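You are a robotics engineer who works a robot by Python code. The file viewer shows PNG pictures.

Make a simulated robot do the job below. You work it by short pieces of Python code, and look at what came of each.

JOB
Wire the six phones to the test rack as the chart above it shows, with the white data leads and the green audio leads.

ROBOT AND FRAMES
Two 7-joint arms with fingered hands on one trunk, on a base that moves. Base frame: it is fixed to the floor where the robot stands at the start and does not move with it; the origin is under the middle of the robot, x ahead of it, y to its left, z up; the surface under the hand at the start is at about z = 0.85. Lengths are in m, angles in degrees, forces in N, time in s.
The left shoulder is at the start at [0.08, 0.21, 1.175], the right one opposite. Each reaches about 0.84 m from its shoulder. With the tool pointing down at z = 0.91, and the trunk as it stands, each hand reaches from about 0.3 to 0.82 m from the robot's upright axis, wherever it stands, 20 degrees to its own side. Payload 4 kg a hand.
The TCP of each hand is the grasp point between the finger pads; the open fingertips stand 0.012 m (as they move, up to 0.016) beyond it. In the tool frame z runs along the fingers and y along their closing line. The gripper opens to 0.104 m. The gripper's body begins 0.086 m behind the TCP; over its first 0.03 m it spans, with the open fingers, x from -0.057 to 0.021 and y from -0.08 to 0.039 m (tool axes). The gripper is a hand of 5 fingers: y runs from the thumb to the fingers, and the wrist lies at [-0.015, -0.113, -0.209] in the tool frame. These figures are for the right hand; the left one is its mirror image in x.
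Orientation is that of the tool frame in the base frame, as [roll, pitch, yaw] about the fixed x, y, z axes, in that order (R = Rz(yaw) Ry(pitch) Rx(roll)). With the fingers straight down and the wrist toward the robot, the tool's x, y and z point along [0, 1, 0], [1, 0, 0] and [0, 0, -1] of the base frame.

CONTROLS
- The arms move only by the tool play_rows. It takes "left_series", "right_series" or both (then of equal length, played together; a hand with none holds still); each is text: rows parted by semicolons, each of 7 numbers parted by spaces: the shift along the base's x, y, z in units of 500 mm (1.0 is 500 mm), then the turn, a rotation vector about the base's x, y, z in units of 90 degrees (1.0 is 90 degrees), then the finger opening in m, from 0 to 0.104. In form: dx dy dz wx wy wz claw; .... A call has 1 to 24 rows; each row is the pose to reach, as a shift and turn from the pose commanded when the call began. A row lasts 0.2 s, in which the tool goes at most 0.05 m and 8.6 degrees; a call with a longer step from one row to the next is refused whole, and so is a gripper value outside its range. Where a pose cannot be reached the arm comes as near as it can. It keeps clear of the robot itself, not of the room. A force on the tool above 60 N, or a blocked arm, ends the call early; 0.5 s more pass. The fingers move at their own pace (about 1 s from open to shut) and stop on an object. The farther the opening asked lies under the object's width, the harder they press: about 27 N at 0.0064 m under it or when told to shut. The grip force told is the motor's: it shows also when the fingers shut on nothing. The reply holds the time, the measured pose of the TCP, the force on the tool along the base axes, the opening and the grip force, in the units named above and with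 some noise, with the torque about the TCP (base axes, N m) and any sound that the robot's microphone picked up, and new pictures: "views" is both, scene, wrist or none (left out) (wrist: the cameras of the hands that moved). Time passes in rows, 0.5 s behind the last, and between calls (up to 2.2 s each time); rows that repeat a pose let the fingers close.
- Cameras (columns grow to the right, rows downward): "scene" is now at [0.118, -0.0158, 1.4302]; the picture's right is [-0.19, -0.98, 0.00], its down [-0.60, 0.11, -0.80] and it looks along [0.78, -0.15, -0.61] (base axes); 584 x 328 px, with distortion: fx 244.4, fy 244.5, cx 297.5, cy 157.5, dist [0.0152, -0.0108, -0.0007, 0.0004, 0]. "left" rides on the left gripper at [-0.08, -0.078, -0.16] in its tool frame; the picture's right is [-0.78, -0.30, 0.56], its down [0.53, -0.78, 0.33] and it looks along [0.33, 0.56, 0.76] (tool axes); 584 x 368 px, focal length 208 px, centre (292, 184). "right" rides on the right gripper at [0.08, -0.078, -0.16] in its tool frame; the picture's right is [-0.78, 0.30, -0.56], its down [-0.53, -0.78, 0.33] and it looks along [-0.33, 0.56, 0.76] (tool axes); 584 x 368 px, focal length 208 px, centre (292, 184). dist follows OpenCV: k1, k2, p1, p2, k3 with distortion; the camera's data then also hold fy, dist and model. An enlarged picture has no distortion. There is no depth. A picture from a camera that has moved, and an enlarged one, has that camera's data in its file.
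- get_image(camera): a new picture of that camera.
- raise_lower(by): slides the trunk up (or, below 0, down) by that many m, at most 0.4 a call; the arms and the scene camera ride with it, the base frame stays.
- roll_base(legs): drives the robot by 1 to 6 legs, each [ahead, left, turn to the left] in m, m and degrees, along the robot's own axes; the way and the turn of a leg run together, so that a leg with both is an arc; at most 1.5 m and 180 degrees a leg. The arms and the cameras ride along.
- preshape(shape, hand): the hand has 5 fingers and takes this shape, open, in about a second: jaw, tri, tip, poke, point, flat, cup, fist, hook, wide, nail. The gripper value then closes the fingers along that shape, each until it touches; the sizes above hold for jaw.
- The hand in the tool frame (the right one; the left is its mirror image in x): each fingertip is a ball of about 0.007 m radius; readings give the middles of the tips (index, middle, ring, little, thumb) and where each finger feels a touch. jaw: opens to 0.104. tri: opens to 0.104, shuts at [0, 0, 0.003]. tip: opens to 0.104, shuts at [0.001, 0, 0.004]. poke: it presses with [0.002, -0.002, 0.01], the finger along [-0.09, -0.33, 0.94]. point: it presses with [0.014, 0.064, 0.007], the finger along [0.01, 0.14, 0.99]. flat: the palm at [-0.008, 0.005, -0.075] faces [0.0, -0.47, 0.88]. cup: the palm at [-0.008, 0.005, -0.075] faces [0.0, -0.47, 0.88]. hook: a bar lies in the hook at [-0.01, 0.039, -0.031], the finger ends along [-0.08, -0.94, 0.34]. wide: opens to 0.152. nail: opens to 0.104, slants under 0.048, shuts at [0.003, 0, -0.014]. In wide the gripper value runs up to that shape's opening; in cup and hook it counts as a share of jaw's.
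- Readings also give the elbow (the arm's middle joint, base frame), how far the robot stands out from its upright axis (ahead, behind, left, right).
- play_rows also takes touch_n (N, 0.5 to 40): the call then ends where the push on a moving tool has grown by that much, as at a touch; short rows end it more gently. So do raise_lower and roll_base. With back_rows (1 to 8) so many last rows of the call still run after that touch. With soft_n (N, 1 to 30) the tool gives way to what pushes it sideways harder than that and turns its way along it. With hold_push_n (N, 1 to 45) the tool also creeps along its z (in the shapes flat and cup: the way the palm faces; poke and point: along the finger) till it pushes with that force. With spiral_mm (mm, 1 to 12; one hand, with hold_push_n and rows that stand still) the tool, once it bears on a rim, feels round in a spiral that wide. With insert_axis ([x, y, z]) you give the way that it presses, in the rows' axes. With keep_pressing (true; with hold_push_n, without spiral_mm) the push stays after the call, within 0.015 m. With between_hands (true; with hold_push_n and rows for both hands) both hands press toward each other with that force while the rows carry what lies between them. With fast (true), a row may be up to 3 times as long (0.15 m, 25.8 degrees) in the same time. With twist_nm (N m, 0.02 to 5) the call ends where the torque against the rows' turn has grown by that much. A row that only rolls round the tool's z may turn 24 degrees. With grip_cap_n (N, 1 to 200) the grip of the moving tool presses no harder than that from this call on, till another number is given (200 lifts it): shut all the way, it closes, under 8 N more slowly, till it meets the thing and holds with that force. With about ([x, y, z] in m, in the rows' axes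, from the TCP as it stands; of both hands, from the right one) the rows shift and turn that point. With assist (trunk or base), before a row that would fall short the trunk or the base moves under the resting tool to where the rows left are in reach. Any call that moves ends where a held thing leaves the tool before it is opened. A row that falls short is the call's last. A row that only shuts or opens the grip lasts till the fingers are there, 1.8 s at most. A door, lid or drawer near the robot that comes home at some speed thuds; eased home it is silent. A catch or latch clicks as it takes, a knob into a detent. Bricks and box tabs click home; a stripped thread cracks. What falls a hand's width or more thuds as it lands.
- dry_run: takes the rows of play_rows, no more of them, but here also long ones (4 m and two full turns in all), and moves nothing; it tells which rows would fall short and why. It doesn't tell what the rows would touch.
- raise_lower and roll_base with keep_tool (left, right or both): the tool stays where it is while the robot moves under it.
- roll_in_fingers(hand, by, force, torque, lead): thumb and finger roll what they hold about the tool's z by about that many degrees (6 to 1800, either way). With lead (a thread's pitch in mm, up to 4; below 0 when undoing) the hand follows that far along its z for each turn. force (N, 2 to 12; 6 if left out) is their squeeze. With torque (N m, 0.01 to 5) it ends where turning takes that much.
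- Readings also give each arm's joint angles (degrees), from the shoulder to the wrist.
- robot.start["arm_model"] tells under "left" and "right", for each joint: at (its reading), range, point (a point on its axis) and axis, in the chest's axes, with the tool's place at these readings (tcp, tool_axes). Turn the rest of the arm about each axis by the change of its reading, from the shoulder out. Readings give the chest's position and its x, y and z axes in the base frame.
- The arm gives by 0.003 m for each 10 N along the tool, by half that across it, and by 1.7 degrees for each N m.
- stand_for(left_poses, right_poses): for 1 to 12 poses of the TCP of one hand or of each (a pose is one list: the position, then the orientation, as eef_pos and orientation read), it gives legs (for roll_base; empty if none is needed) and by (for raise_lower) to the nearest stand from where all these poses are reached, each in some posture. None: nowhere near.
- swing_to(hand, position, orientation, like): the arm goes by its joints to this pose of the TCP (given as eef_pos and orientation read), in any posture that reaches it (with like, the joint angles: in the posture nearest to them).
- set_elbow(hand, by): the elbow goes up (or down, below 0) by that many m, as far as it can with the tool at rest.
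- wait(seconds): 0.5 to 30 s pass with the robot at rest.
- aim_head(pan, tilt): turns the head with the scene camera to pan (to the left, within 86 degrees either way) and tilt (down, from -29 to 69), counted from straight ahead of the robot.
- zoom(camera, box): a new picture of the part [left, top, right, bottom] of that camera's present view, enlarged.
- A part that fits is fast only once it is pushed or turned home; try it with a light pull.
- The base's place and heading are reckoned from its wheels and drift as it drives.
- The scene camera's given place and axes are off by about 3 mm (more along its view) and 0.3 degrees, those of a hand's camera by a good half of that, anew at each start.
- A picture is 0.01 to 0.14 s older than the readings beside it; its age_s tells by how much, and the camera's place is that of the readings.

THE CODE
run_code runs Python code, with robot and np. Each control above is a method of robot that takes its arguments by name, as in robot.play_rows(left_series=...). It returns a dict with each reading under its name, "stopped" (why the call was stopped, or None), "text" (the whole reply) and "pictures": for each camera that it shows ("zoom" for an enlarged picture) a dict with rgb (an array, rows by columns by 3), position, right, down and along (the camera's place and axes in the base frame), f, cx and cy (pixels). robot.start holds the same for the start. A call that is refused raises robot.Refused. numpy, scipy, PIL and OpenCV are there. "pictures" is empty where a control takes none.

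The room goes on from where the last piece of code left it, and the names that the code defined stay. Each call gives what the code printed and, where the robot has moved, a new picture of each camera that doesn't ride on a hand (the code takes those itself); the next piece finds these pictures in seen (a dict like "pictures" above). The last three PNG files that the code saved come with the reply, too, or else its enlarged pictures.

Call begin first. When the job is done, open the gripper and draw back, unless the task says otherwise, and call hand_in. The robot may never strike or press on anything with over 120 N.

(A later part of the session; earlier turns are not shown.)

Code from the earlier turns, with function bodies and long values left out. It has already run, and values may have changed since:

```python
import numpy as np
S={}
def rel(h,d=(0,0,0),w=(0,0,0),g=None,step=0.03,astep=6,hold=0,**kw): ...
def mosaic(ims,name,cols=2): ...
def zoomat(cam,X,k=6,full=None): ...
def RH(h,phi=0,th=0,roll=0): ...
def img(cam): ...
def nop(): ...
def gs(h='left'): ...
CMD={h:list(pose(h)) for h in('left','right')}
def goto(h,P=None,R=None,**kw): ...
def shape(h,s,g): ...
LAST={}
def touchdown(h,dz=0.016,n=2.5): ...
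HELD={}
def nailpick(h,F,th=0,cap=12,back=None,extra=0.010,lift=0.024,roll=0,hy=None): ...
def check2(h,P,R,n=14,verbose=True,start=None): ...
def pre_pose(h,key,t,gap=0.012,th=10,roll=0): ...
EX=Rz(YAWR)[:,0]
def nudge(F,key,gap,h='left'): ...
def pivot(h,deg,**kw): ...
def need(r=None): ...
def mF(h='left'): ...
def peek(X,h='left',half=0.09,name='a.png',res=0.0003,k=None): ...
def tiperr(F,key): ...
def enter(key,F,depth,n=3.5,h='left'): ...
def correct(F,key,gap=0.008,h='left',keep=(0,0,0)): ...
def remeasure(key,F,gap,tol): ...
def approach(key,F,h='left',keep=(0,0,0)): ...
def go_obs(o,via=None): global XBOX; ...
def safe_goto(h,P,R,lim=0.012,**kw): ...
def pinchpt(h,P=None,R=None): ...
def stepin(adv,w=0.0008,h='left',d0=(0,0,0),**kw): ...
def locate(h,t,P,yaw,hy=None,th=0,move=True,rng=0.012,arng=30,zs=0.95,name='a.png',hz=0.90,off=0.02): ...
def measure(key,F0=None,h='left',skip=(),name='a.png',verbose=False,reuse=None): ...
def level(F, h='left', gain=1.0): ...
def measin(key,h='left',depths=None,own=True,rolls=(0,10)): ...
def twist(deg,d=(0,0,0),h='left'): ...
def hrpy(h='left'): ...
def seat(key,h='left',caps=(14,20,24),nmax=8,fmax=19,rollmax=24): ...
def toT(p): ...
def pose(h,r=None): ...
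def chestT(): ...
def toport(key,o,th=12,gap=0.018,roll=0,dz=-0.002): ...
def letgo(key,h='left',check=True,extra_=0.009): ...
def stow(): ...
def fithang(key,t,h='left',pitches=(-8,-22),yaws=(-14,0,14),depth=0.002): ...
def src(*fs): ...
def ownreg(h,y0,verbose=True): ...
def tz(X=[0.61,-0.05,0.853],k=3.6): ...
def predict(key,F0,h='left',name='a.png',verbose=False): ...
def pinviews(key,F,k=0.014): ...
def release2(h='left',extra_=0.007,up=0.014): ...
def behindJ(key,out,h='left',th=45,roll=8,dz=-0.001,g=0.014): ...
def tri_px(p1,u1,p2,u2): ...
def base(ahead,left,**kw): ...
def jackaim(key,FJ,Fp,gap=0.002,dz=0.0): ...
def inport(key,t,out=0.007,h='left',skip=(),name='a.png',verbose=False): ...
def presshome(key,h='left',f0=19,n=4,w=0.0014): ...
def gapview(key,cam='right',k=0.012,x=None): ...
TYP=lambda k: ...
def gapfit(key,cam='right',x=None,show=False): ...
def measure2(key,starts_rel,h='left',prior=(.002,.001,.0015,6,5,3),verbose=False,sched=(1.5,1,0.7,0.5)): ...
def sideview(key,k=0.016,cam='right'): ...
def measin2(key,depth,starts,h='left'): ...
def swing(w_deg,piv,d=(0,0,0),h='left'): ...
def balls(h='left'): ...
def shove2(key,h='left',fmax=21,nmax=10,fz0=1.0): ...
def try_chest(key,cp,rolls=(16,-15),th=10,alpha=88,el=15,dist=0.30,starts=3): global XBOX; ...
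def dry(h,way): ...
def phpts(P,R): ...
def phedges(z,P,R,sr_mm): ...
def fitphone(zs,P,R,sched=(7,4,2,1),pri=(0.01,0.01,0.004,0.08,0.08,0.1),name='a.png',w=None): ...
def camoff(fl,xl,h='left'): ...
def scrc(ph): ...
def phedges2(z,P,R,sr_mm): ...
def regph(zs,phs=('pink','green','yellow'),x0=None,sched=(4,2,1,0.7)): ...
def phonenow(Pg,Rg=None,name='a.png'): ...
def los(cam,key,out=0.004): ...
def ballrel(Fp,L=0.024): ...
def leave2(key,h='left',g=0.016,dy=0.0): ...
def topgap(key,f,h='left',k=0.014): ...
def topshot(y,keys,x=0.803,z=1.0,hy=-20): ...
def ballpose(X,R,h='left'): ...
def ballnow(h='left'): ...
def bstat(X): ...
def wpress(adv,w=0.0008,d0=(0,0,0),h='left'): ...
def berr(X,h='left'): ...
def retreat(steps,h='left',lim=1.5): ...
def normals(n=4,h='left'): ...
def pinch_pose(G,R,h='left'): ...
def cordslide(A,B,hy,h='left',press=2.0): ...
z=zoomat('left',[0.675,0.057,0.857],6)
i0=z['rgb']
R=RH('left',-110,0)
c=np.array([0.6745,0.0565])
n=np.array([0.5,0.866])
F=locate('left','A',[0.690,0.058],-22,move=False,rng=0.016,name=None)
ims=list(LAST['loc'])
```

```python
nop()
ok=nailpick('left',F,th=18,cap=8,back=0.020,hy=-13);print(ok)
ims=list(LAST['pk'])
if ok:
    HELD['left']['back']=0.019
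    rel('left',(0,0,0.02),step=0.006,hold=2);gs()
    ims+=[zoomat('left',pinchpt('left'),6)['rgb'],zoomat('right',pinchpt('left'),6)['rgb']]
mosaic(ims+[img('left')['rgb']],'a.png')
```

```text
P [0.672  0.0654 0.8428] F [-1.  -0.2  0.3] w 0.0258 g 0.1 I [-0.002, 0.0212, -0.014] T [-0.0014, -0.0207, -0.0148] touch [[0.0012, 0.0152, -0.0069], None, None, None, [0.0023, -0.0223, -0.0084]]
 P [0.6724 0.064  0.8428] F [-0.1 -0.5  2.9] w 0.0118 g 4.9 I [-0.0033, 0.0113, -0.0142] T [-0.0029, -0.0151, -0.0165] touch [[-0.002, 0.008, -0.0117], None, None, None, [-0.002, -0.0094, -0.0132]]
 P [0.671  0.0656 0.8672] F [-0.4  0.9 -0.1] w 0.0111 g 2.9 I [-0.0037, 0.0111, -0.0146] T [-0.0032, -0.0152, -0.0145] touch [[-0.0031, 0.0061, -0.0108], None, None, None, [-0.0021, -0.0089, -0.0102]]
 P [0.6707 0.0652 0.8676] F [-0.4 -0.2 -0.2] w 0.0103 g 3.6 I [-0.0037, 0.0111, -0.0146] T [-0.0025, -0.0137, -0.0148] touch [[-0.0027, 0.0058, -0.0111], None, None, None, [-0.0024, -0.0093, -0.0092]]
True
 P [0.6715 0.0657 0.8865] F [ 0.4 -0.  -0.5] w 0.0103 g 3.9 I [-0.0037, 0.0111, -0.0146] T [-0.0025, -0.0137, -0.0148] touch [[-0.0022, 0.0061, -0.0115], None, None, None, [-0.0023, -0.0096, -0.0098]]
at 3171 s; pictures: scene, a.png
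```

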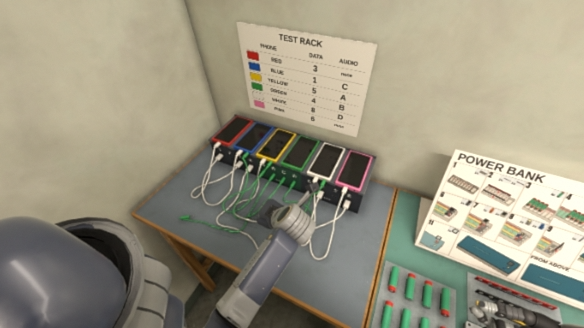

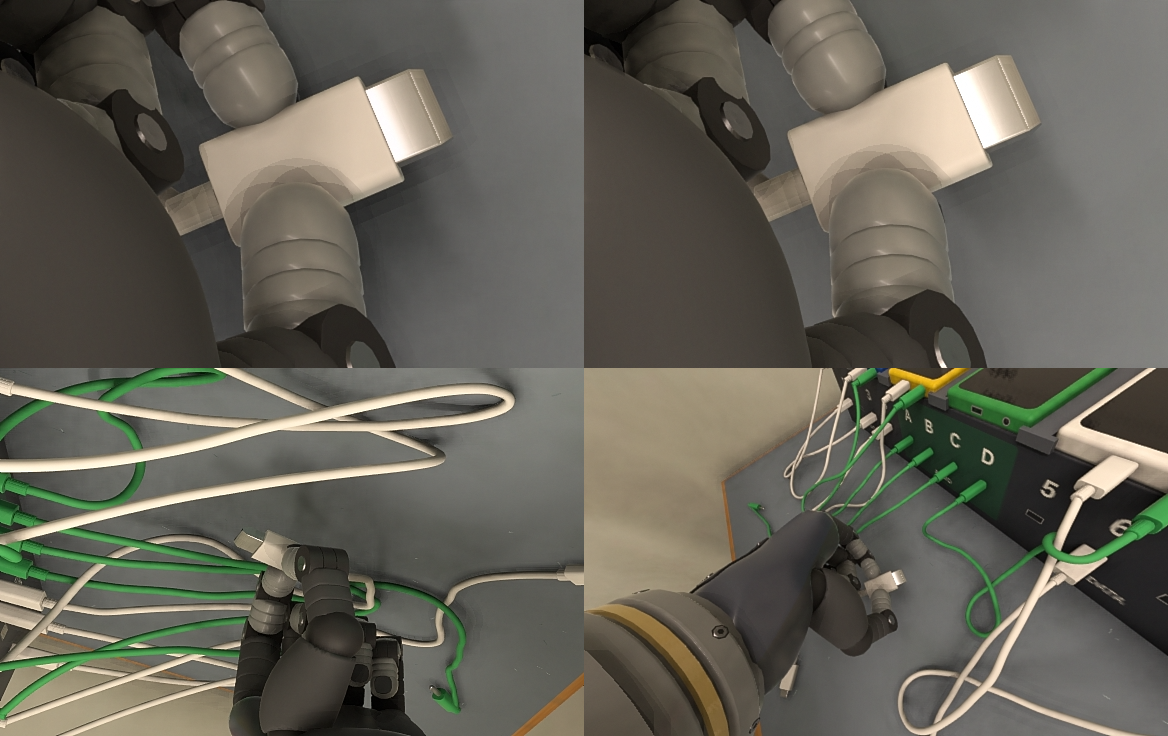

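```python
nop()
print(pose('left'), gs('left'))
print(HELD)
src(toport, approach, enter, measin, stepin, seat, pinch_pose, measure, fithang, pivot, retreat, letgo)
```

```text
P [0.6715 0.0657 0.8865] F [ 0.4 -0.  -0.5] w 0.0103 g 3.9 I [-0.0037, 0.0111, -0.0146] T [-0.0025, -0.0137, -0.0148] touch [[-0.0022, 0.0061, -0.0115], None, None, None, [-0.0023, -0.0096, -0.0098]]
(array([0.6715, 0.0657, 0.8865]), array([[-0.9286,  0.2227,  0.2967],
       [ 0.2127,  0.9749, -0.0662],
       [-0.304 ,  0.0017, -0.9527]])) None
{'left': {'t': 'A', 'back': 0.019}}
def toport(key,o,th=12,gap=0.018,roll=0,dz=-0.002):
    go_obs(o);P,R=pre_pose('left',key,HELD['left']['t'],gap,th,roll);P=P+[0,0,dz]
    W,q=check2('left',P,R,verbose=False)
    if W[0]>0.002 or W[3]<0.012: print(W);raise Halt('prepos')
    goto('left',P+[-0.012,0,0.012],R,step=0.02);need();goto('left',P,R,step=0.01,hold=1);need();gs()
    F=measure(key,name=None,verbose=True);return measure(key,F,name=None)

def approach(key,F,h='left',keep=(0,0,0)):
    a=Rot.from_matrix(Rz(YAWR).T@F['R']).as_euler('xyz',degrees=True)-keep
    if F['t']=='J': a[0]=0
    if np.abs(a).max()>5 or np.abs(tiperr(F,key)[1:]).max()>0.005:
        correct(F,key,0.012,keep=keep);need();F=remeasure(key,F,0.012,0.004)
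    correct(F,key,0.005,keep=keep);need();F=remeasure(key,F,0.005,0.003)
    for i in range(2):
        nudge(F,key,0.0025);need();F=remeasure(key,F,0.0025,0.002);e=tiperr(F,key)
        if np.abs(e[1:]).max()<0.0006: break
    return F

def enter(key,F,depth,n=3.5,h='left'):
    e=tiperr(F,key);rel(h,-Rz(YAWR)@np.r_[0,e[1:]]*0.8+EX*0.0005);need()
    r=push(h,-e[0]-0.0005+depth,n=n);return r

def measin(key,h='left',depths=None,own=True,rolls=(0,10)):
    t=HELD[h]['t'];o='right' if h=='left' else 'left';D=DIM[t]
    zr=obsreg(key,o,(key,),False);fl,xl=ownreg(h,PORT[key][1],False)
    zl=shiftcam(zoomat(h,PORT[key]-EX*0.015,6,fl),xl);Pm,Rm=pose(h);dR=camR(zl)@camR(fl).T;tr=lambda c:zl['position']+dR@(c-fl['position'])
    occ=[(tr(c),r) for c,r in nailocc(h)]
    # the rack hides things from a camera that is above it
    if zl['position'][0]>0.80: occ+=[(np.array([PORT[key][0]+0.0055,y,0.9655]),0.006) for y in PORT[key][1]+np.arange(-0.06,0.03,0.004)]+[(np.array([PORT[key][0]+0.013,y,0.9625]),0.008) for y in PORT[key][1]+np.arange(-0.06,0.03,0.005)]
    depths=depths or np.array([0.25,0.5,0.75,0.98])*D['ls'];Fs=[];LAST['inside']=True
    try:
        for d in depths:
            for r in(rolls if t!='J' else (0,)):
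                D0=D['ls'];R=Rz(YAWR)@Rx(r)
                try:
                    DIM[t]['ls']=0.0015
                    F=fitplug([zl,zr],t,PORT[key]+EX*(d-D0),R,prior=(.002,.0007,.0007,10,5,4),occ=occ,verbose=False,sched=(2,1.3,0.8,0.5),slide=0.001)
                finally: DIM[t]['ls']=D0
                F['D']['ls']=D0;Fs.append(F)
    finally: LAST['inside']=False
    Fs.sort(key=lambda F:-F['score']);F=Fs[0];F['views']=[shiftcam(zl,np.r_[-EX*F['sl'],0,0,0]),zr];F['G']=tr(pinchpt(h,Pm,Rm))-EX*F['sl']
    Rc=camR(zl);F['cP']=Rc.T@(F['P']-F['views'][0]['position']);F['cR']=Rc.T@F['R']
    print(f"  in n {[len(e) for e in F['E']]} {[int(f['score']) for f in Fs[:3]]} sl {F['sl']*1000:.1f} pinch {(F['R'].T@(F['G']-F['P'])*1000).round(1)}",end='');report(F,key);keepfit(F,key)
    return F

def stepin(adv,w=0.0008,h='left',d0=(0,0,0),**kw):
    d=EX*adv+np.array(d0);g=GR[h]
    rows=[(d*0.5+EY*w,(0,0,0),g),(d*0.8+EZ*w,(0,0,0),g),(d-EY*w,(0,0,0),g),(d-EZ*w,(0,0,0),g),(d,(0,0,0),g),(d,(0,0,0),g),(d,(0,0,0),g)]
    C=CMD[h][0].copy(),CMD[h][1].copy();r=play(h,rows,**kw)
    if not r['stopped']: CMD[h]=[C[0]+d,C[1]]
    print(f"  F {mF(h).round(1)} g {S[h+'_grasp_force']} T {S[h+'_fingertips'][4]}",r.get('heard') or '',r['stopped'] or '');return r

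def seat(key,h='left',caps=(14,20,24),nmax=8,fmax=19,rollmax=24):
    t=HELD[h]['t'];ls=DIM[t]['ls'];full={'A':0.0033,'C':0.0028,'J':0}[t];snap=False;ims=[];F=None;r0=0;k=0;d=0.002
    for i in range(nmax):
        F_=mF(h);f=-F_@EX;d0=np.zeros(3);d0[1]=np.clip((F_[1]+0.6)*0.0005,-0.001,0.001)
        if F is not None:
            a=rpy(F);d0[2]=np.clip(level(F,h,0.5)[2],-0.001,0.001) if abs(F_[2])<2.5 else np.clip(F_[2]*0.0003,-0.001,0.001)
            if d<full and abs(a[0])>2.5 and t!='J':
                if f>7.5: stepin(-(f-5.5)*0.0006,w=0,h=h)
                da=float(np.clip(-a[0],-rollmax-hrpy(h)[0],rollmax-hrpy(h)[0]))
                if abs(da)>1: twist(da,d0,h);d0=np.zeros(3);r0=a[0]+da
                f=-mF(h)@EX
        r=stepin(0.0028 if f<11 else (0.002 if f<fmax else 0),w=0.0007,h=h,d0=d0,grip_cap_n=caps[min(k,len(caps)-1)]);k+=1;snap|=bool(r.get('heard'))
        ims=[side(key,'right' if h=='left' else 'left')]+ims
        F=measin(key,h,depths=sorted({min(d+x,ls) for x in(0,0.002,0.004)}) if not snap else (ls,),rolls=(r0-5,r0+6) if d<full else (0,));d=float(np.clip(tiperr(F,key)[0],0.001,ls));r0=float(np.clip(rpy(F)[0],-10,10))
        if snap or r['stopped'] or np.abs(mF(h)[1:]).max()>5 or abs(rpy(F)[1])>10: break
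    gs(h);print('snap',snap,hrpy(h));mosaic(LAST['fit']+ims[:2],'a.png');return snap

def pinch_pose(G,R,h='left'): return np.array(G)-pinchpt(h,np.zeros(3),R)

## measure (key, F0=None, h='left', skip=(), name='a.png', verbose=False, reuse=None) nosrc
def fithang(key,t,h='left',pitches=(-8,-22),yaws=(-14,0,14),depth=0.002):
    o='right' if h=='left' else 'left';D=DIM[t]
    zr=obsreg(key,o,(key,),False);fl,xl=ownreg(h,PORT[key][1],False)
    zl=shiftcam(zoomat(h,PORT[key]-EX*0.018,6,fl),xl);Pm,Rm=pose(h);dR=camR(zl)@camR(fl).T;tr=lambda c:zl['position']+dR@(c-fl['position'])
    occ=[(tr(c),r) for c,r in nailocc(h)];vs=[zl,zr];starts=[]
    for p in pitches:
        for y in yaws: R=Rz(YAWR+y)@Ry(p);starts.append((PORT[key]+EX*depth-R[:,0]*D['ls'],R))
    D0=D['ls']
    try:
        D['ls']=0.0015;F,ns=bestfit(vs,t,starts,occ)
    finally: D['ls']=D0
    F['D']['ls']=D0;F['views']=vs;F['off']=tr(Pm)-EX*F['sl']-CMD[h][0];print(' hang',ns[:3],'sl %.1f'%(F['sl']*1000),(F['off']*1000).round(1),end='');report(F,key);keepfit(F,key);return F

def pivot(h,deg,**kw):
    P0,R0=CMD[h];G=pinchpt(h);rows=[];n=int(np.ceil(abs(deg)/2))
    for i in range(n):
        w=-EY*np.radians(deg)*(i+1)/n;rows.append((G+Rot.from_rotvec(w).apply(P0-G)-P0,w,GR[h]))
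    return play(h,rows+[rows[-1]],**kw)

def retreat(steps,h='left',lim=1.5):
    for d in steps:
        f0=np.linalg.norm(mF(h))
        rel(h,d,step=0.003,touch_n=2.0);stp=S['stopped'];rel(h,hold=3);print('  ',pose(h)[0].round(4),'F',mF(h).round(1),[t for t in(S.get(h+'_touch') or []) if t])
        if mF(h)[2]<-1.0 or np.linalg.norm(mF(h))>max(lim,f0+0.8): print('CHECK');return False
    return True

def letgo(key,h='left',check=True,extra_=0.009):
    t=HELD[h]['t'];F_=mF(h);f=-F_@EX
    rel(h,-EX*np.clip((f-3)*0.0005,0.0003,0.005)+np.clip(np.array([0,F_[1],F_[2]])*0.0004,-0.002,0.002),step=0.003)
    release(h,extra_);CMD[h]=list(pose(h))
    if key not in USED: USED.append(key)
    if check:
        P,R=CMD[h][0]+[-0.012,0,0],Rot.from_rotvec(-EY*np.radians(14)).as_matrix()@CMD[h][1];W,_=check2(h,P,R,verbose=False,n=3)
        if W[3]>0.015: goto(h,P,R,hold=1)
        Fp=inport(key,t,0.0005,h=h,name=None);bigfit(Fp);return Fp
at 3171 s; pictures: none, as the robot has not moved
```

```python
nop()
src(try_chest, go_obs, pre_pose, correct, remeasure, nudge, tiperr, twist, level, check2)
import inspect
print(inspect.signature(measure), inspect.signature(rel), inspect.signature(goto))
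print(chestT())
```

```text
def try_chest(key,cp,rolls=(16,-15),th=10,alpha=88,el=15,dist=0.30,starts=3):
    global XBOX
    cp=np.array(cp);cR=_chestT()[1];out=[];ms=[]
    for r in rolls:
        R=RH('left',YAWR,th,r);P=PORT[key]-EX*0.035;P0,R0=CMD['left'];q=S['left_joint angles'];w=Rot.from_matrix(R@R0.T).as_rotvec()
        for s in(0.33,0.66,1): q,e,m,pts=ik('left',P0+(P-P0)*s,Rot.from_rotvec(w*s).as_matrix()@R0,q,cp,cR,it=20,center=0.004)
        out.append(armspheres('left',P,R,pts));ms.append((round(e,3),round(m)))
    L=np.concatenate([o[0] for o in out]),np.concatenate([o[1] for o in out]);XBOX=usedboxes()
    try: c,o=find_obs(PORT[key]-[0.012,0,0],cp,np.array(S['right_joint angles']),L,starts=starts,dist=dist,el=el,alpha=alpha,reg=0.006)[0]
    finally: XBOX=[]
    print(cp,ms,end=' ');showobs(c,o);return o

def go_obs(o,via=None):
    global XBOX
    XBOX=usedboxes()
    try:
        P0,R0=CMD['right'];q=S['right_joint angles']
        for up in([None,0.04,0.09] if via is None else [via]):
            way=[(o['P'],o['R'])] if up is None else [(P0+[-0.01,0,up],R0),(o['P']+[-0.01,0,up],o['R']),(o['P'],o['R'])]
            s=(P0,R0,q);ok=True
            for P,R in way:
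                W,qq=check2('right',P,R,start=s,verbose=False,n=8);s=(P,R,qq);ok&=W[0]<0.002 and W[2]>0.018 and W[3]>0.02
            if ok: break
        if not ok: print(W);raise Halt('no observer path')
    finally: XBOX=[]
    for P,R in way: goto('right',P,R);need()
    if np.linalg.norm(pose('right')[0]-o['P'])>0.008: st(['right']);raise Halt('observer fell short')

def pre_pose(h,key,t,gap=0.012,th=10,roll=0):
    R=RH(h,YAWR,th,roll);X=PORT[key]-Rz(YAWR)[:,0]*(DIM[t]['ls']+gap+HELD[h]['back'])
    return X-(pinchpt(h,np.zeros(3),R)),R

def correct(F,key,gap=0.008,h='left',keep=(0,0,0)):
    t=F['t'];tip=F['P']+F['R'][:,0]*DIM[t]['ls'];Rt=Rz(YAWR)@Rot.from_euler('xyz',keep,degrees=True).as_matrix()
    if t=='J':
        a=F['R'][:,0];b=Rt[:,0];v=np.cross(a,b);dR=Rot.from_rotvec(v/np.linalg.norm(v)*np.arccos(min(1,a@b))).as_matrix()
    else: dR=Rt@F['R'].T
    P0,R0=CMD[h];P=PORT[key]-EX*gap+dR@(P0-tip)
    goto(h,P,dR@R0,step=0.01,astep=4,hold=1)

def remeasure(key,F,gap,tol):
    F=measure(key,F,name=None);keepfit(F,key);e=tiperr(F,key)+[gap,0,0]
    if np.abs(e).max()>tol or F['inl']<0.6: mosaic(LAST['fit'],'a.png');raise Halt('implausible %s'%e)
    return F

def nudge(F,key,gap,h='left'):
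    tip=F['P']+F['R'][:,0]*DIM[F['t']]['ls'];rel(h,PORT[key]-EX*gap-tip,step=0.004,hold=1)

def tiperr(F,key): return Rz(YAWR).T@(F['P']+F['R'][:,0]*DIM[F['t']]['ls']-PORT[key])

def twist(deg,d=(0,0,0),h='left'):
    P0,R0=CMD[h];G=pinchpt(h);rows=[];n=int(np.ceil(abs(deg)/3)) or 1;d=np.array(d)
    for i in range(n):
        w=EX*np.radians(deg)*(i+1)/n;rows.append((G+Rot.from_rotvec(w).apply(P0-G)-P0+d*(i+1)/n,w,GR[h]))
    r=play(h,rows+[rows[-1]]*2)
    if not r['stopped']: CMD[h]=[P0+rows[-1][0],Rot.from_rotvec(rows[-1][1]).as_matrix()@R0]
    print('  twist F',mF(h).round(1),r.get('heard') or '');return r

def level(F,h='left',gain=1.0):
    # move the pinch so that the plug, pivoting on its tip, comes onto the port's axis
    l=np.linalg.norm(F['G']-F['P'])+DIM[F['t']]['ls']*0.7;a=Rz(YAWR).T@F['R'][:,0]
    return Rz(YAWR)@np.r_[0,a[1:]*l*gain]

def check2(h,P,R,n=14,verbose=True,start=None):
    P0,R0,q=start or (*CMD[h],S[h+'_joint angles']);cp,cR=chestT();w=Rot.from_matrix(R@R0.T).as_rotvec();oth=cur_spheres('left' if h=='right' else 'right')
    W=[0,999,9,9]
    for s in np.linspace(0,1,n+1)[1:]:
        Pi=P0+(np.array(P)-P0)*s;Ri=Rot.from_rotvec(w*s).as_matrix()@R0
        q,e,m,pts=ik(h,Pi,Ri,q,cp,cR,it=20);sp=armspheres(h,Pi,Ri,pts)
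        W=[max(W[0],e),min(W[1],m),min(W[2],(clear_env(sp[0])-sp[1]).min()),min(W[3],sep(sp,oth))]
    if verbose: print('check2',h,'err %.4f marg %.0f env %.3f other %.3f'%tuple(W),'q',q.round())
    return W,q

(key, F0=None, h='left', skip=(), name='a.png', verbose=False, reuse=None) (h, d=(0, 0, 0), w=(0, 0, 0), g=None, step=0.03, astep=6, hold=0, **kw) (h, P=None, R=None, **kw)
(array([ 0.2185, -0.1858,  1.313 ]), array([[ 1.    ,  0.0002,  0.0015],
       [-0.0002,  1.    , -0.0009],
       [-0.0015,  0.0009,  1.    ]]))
at 3171 s; pictures: none, as the robot has not moved
```

```python
nop()
o=try_chest('5',chestT()[0],rolls=(0,-10),th=36,starts=3,dist=0.30,el=35,alpha=85)
for th,roll in((18,-3),(25,-6)):
    P,R=pre_pose('left','5','A',0.02,th,roll);print(P.round(4));check2('left',P,R)
print(hrpy('left'))
```

```text
[ 0.2185 -0.1858  1.313 ] [(np.float64(0.0), 48), (np.float64(0.0), 48)] cost 0.4 a 85 e 35 D 0.31 uv [130. 110.] cl 0.035 sl 0.040 m 48 cam [ 0.774 -0.223  1.077] P [ 0.657 -0.131  0.95 ] q [ 27.  63. -99.  71. -73.  57. -91.]
[0.7629 0.0351 0.8881]
check2 left err 0.0000 marg 34 env 0.023 other 0.217 q [-51.  36.  63.  74. -64. -72.  93.]
[0.764  0.0345 0.8882]
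check2 left err 0.0000 marg 34 env 0.023 other 0.236 q [-52.  28.  59.  78. -55. -70.  99.]
[  0.2 -17.7 -12.9]
at 3171 s; pictures: none, as the robot has not moved
```

```python
nop()
go_obs(o)
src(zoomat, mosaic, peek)
ims=[zoomat('right',[0.75,0.04,0.90],2),zoomat('left',[0.75,0.04,0.90],2),zoomat('scene',[0.75,0.04,0.90],5)]
for i,z in enumerate(ims):
    from PIL import Image
    Image.fromarray(z['rgb']).save(f'v{i}.png')
```

```text
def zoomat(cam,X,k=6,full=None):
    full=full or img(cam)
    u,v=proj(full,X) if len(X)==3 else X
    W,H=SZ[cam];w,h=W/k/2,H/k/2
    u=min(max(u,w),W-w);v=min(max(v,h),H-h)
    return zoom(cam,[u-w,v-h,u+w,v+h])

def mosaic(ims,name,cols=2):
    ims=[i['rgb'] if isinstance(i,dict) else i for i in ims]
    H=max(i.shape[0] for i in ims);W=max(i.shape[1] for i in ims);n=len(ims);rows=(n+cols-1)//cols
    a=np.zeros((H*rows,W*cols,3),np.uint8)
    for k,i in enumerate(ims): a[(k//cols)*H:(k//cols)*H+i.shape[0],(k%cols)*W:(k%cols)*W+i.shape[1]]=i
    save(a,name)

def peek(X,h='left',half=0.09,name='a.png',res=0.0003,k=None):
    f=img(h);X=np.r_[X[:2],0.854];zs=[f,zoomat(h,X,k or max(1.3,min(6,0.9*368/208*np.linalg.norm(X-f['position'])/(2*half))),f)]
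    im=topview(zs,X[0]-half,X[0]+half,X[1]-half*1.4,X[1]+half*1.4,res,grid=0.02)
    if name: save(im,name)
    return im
at 3174 s; pictures: scene, v0.png, v1.png, v2.png
```

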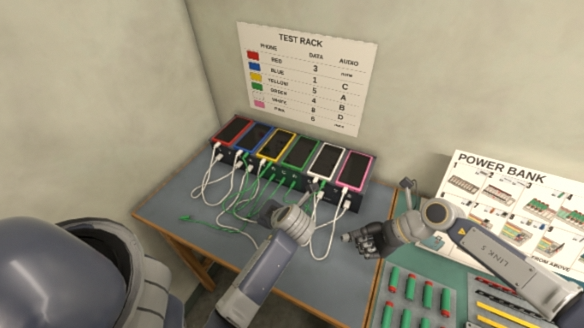

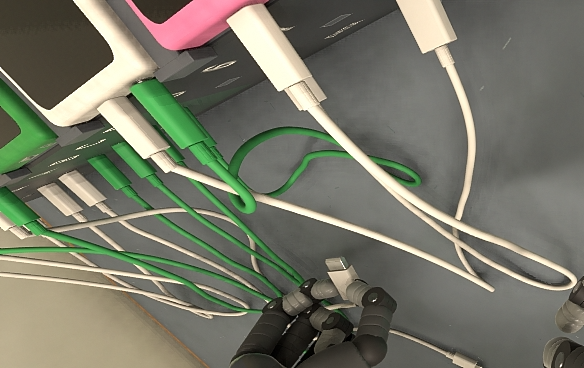

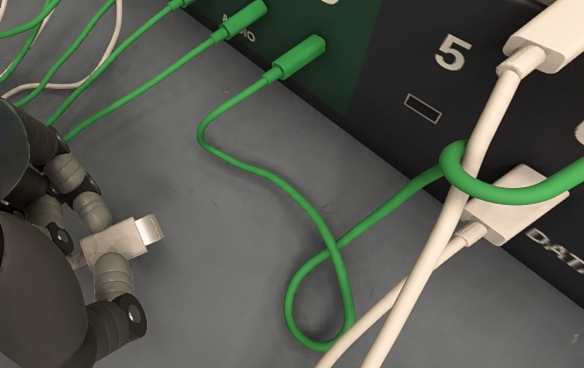

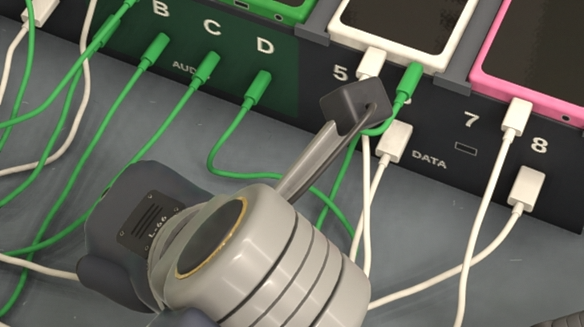

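```python
nop()
P,R=pre_pose('left','5','A',0.030,24,-4)
goto('left',P+[-0.03,0.012,0.003],R,step=0.01,astep=3,touch_n=3);need();print(mF('left'))
goto('left',P+[0,0.004,0],R,step=0.005,touch_n=2.5);need();rel('left',hold=3);gs()
F=measure('5',name='a.png',verbose=True)
Image.fromarray(zoomat('left',[0.76,0.03,0.90],2)['rgb']).save('v1.png')
```

```text
[0.2847 0.0947 0.6   ]
 P [0.7536 0.0416 0.8881] F [ 0.3  0.1 -0.2] w 0.0103 g 3.9 I [-0.0037, 0.0111, -0.0146] T [-0.0025, -0.0137, -0.0148] touch [[-0.0017, 0.0054, -0.0107], None, None, None, [-0.0026, -0.0092, -0.0086]]
reg [ 0.4  0.3  0.5 -1.   1.7 -3.9] 5:0.05 5:0.17 7:0.18 pinkJ:0.07
reg [-2.  -1.8 -1.4 -0.2  1.6 -1.7] 7:0.04 greenJ:0.03
  fit re 0 n [61, 42] [89, 89, 89] in 0.93 sl 0.3 pinch [-18.   -1.2  -0.4]  tip-port mm [-33.81   6.12   1.8 ] rpy [10.5 -5.7  0.6]
at 3180 s; pictures: scene, a.png, v1.png
```

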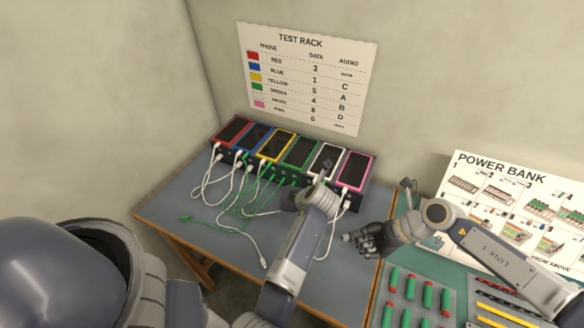

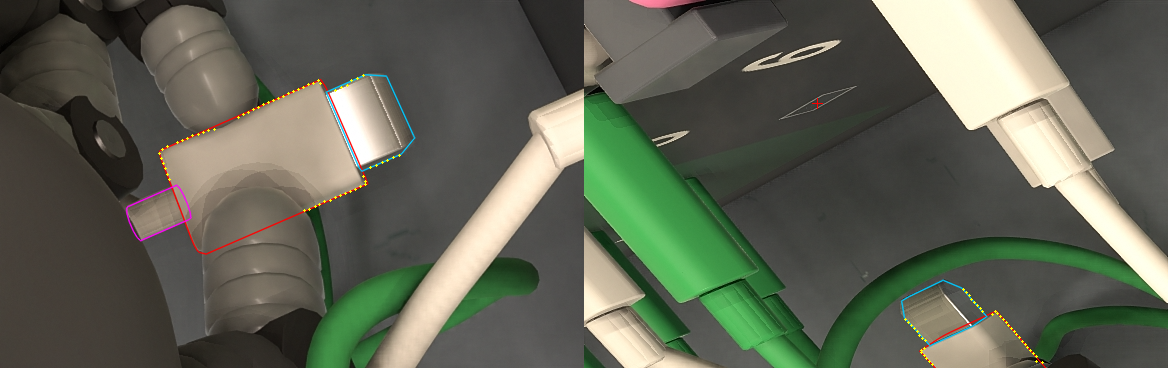

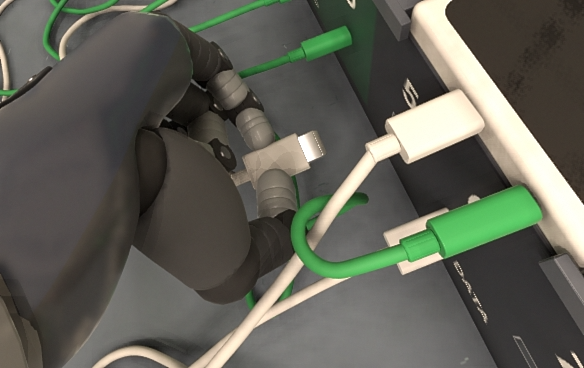

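```python
nop()
correct(F,'5',0.024,keep=(2,-8,0));need();print(mF('left'),hrpy('left'))
rel('left',EX*0.012,step=0.003,touch_n=2.5);need();rel('left',hold=3);gs()
F=measure('5',F,name='a.png',verbose=True)
mosaic([zoomat('left',[0.77,0.03,0.90],2),zoomat('right',[0.77,0.03,0.90],2.5)],'v1.png')
```

```text
[-1.2016  0.1272 -0.4   ] [-13.8 -25.9   3.5]
 P [0.7767 0.0344 0.8845] F [-0.1 -0.2 -0.2] w 0.009 g 3.9 I [-0.0033, 0.0114, -0.0136] T [-0.0024, -0.0152, -0.0154] touch [[-0.0036, 0.0061, -0.011], None, None, None, [-0.0037, -0.009, -0.0081]]
track (36, array([ 0.02, -0.01]))
regscreen [-1.4 -2.2 -1.4  1.2  0.4 -2.4] [89, 47, 58] [163, 163, 161] 0.15
  fit re 0 n [61, 52] [95, 95, 94] in 0.94 sl 0.5 pinch [-16.9  -1.1  -0.4]  tip-port mm [-11.54  -0.28  -0.37] rpy [ 3.  -9.5 -1.2]
at 3183 s; pictures: scene, a.png, v1.png
```

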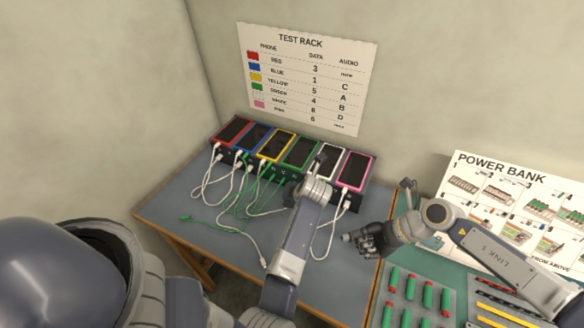

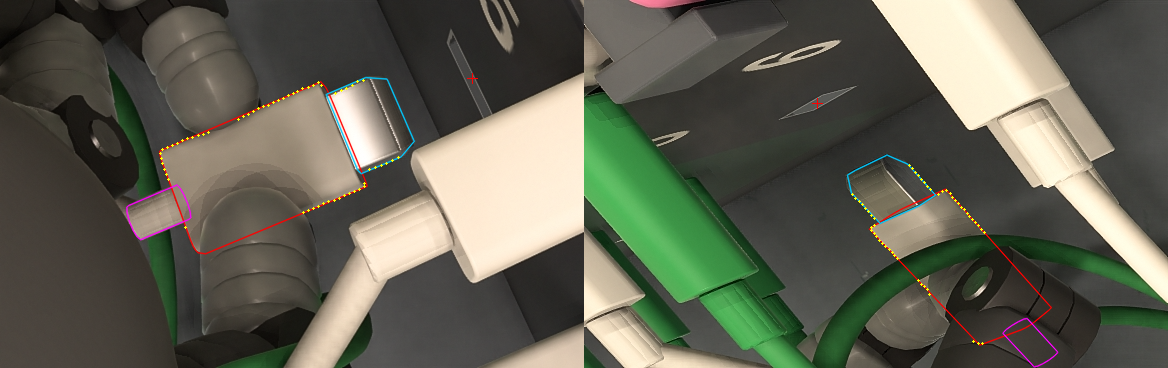

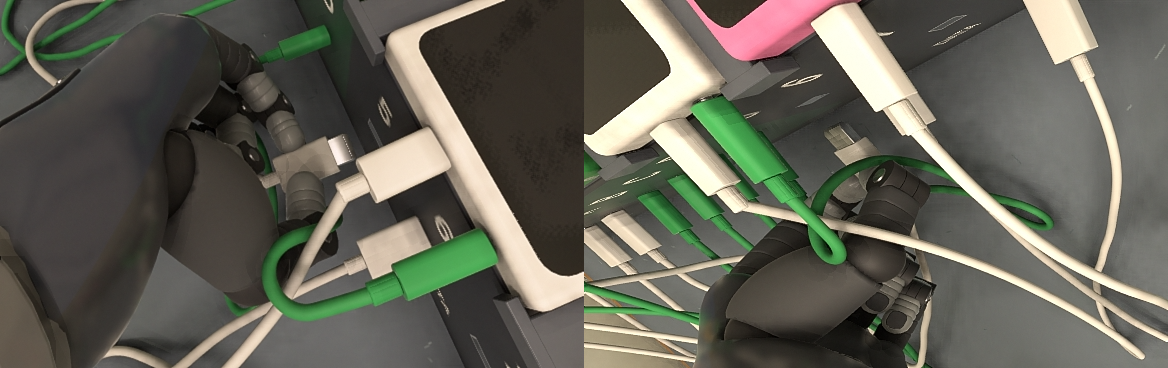

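```python
nop()
correct(F,'5',0.005,keep=(1.5,-9.5,0));need();F=remeasure('5',F,0.005,0.003);print(mF('left'))
for i in range(2):
    nudge(F,'5',0.0025);need();F=remeasure('5',F,0.0025,0.002);e=tiperr(F,'5');print(mF('left'))
    if np.abs(e[1:]).max()<0.0006: break
gs();print(hrpy('left'))
mosaic(LAST['fit'],'a.png')
mosaic([zoomat('left',[0.77,0.03,0.90],2),zoomat('right',[0.77,0.03,0.90],2.5)],'v1.png')
```

```text
fit re 0 n [57, 48] [87, 87, 86] in 0.91 sl 0.5 pinch [-18.8   0.8  -0.5]  tip-port mm [-5.17 -1.26  0.08] rpy [ 1.  -9.4  0.1]
[-0.9173 -0.4105 -0.3   ]
  fit re 0 n [57, 62] [102, 102, 102] in 0.97 sl 0.6 pinch [-18.2  -0.    0.4]  tip-port mm [-2.99  0.36 -0.13] rpy [ 1.2 -8.6  0.8]
[-0.8222 -0.0627  0.5   ]
 P [0.784  0.0343 0.8855] F [-0.8 -0.1  0.5] w 0.0081 g 5.1 I [-0.0024, 0.0112, -0.0131] T [-0.0035, -0.0153, -0.0145] touch [[-0.0003, 0.0068, -0.0094], None, None, None, [-0.0024, -0.0085, -0.0081]]
[-15.4 -25.8   5.1]
at 3185 s; pictures: scene, a.png, v1.png
```

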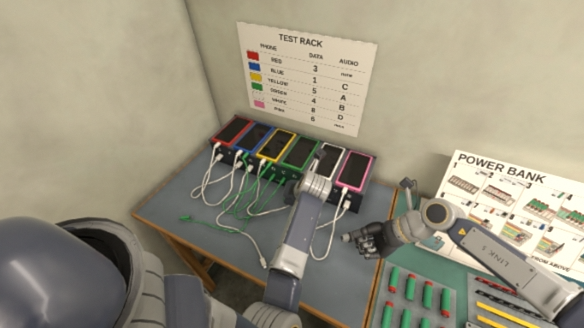

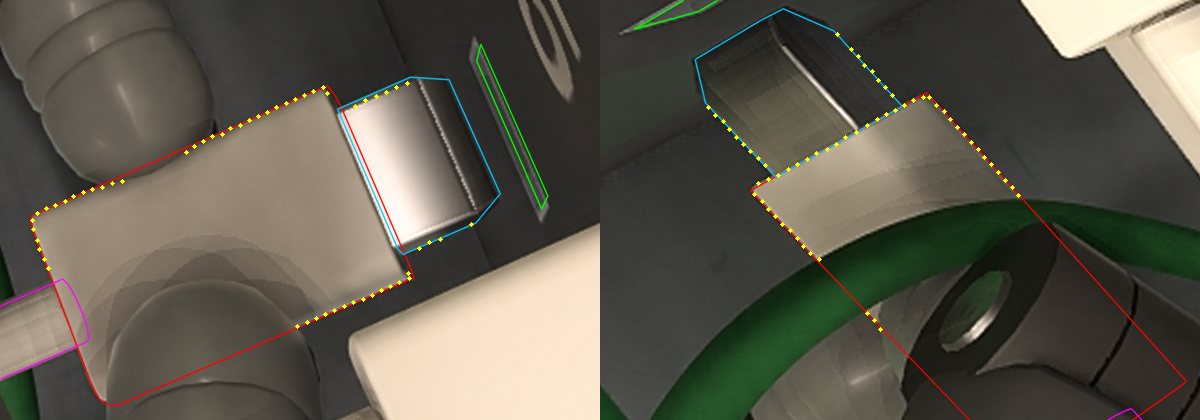

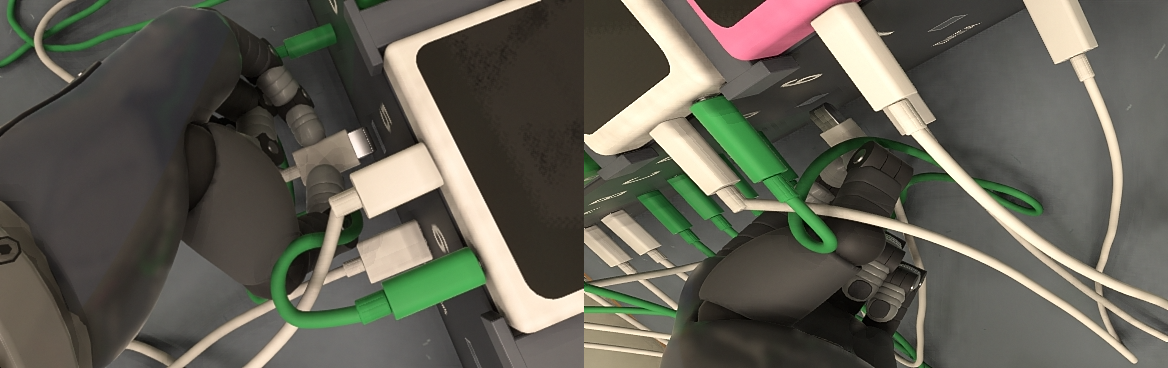

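```python
nop()
r=enter('5',F,0.005,n=3.5);print(r['stopped'],mF('left'));gs()
F=measin('5')
mosaic(LAST['fit'],'a.png')
mosaic([zoomat('left',[0.77,0.03,0.90],2),zoomat('right',[0.77,0.03,0.90],2.5)],'v1.png')
```

```text
push stopped in row 8 (left hand): the force on the tool changed  [] P [0.7903 0.0343 0.8855] F [-2.2  1.3 -0.9] w 0.0069 g 7.7 I [-0.0039, 0.0093, -0.013] T [-0.0028, -0.0156, -0.0137] touch [[-0.0047, 0.0059, -0.0095], None, None, None, [-0.0048, -0.0101, -0.0086]]
stopped in row 8 (left hand): the force on the tool changed by as much as was asked; the commanded pose now lies on the row's line, as far along as the tool got [-2.2128  1.2663 -0.9   ]
 P [0.7903 0.0343 0.8855] F [-2.2  1.3 -0.9] w 0.0069 g 7.7 I [-0.0039, 0.0093, -0.013] T [-0.0028, -0.0156, -0.0137] touch [[-0.0047, 0.0059, -0.0095], None, None, None, [-0.0048, -0.0101, -0.0086]]
  in n [49, 37] [71, 71, 66] sl 0.3 pinch [-16.9   0.2   0.2]  tip-port mm [ 2.33  0.2  -0.45] rpy [ 4.2 -8.6 -0.9]
at 3188 s; pictures: scene, a.png, v1.png
```

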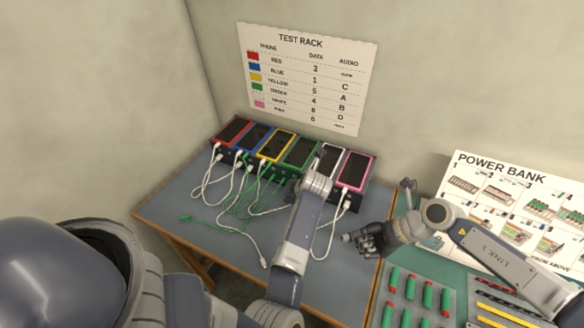

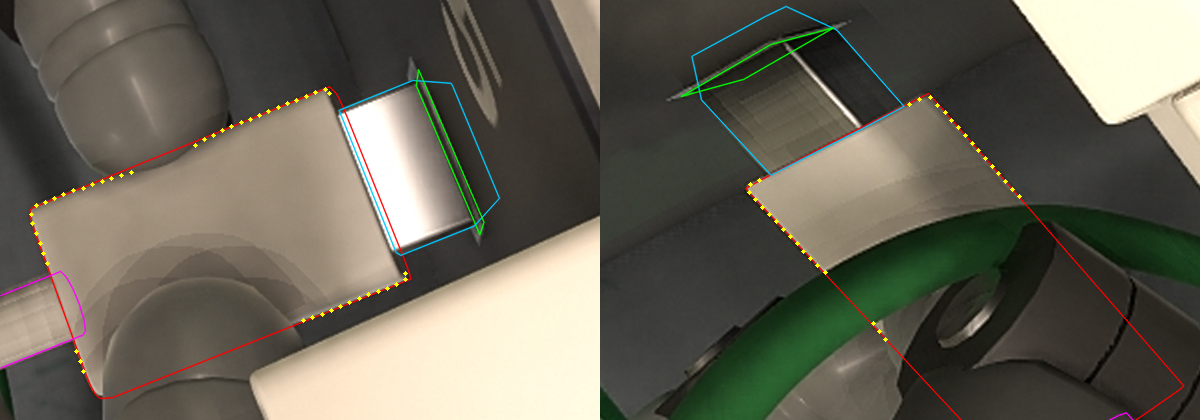

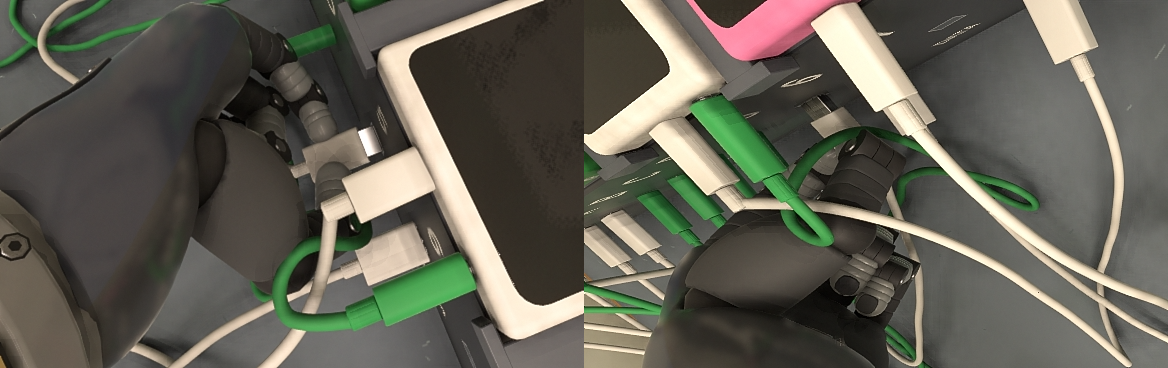

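```python
nop()
print(level(F))
stepin(0.0008,w=0.0003,d0=(0,0.0003,0.002));F=measin('5')
pivot('left',4);print(mF('left'),hrpy('left'));F=measin('5')
gs()
mosaic(LAST['fit'],'a.png')
mosaic([zoomat('left',[0.77,0.03,0.90],2),zoomat('right',[0.77,0.03,0.90],2.5)],'v1.png')
```

```text
[-0.     -0.0003  0.0035]
  F [-3.6  1.  -2.3] g 8.4 T [-0.0028, -0.0156, -0.0137]  
  in n [52, 50] [84, 84, 77] sl 0.4 pinch [-17.7  -0.4   0.7]  tip-port mm [ 2.35 -0.19  0.2 ] rpy [ 5.1 -4.6 -2. ]
[-3.9526  0.4768 -2.8   ] [-16.5 -29.9   5.4]
  in n [66, 58] [97, 97, 96] sl -0.0 pinch [-16.6  -0.1  -1. ]  tip-port mm [ 2.57 -0.35 -0.04] rpy [ 5.6 -2.3 -2.7]
 P [0.7916 0.0353 0.8876] F [-4.   0.5 -2.8] w 0.0068 g 8.3 I [-0.0044, 0.0101, -0.0119] T [-0.0023, -0.0143, -0.0133] touch [[-0.0061, 0.0057, -0.0074], None, None, None, [-0.0046, -0.0102, -0.0077]]
at 3190 s; pictures: scene, a.png, v1.png
```

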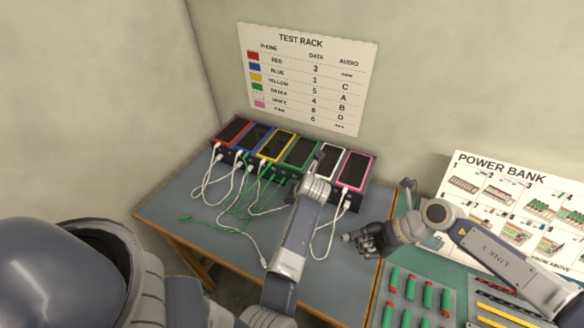

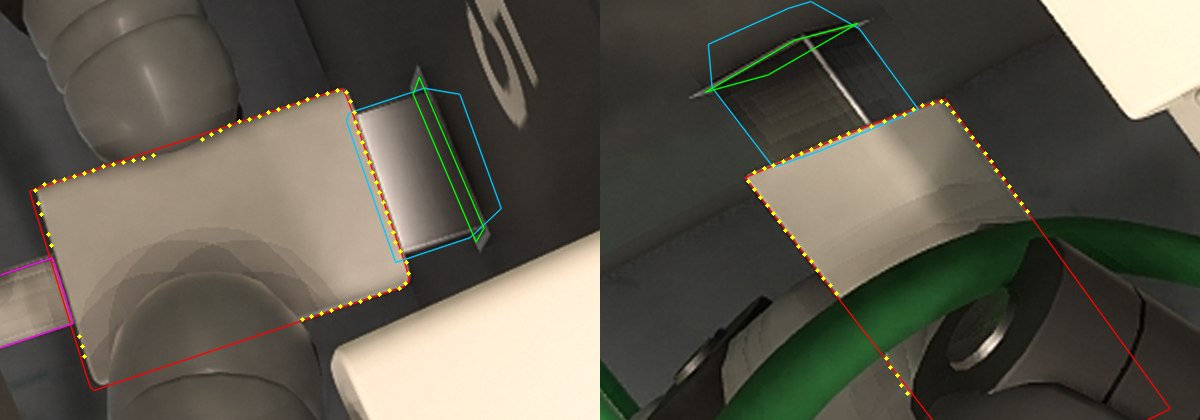

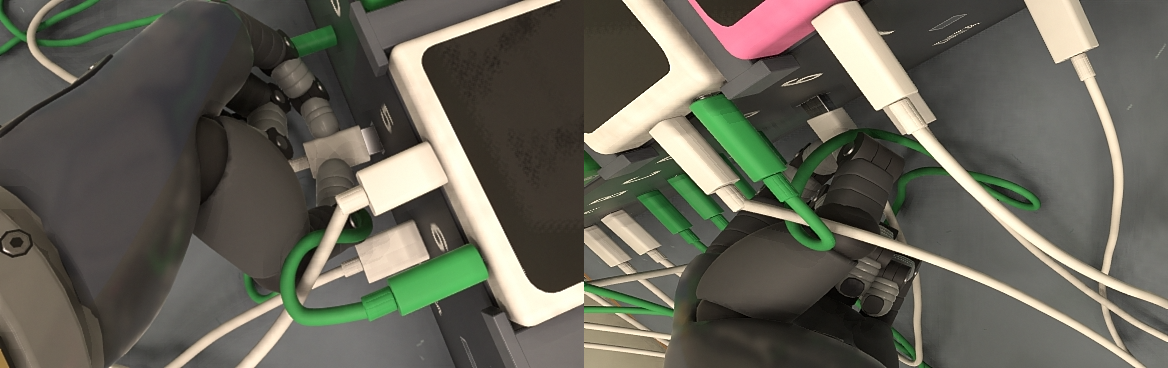

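```python
nop()
twist(-4,(0,-0.0008,0));F=measin('5')
pivot('left',3);print(mF('left'),hrpy('left'));F=measin('5')
stepin(0.002,w=0.0006,grip_cap_n=14);F=measin('5',depths=(0.0025,0.004,0.006),rolls=(-3,5))
gs()
mosaic(LAST['fit'],'a.png')
mosaic([zoomat('left',[0.77,0.045,0.90],2),zoomat('right',[0.77,0.03,0.90],2.5)],'v1.png')
```

```text
twist F [-1.8  1.8 -1.8] 
  in n [67, 48] [92, 92, 91] sl -0.0 pinch [-16.9  -1.5   0.4]  tip-port mm [ 2.72 -0.35 -0.19] rpy [ 0.7 -3.8 -0.7]
[-1.6427  2.7206 -1.9   ] [-21.5 -32.3   7.9]
  in n [73, 50] [92, 92, 90] sl -0.0 pinch [-15.   -1.6  -0.8]  tip-port mm [ 2.57 -0.34  0.11] rpy [ 0.7 -3.7 -0.5]
  F [-6.5  1.2 -1.8] g 14.6 T [-0.0013, -0.0138, -0.0137]  
  in n [69, 48] [90, 89, 89] sl 0.2 pinch [-14.7  -3.   -0.4]  tip-port mm [ 2.78 -0.25  0.05] rpy [ 0.7 -4.5 -0.6]
 P [0.7938 0.0321 0.8877] F [-6.5  1.2 -1.8] w 0.0068 g 14.6 I [-0.0031, 0.0099, -0.0136] T [-0.0013, -0.0138, -0.0137] touch [[-0.0052, 0.0064, -0.0082], None, None, None, [-0.0023, -0.0099, -0.0081]]
at 3193 s; pictures: scene, a.png, v1.png
```

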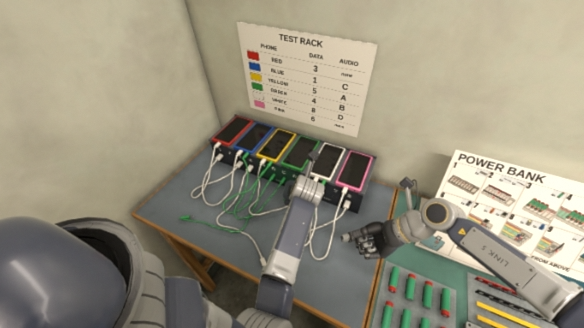

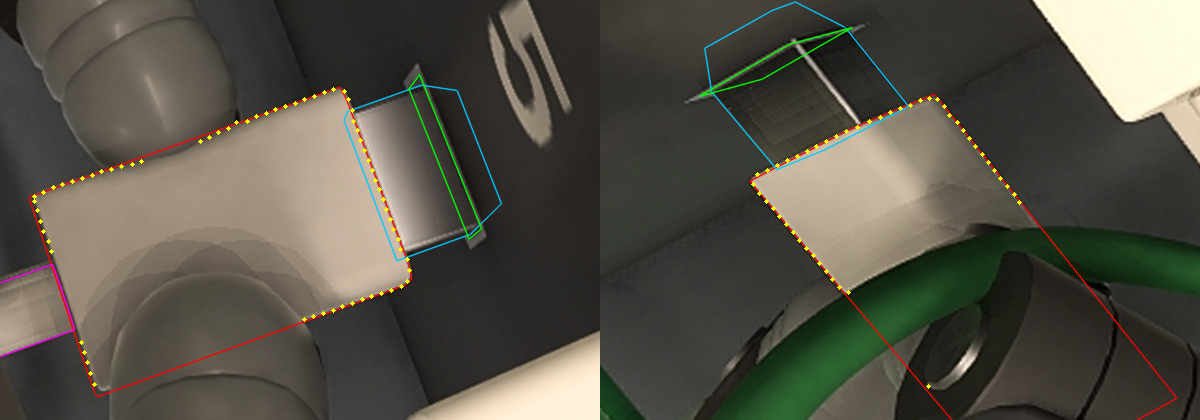

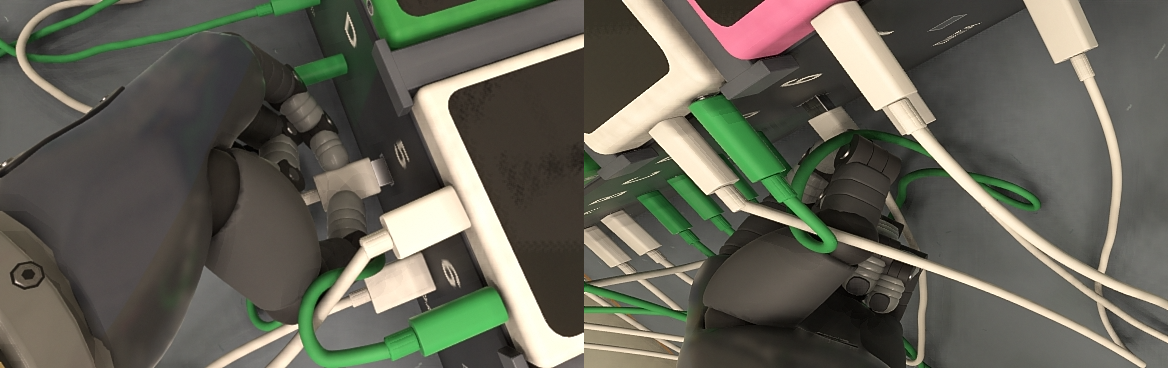

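```python
nop()
r=stepin(0.0022,w=0.0007,d0=(0,0.0003,0.001),grip_cap_n=19);F=measin('5',depths=(0.0028,0.005,0.007,0.009),rolls=(0,))
gs()
mosaic(LAST['fit'],'a.png')
mosaic([zoomat('left',[0.77,0.045,0.90],2),zoomat('right',[0.77,0.03,0.90],2.5)],'v1.png')
```

```text
F [-6.6  0.9 -1.9] g 18.9 T [-0.0013, -0.0138, -0.0137]  
  in n [64, 51] [94, 93, 87] sl 0.0 pinch [-15.5  -0.9   0.1]  tip-port mm [ 3.67 -0.3   0.02] rpy [ 1.8 -2.7 -2.7]
 P [0.7943 0.034  0.888 ] F [-6.6  0.9 -1.9] w 0.0065 g 18.9 I [-0.0031, 0.0099, -0.0136] T [-0.0013, -0.0138, -0.0137] touch [[-0.0051, 0.0063, -0.0094], None, None, None, [-0.0032, -0.0101, -0.0076]]
at 3195 s; pictures: scene, a.png, v1.png
```

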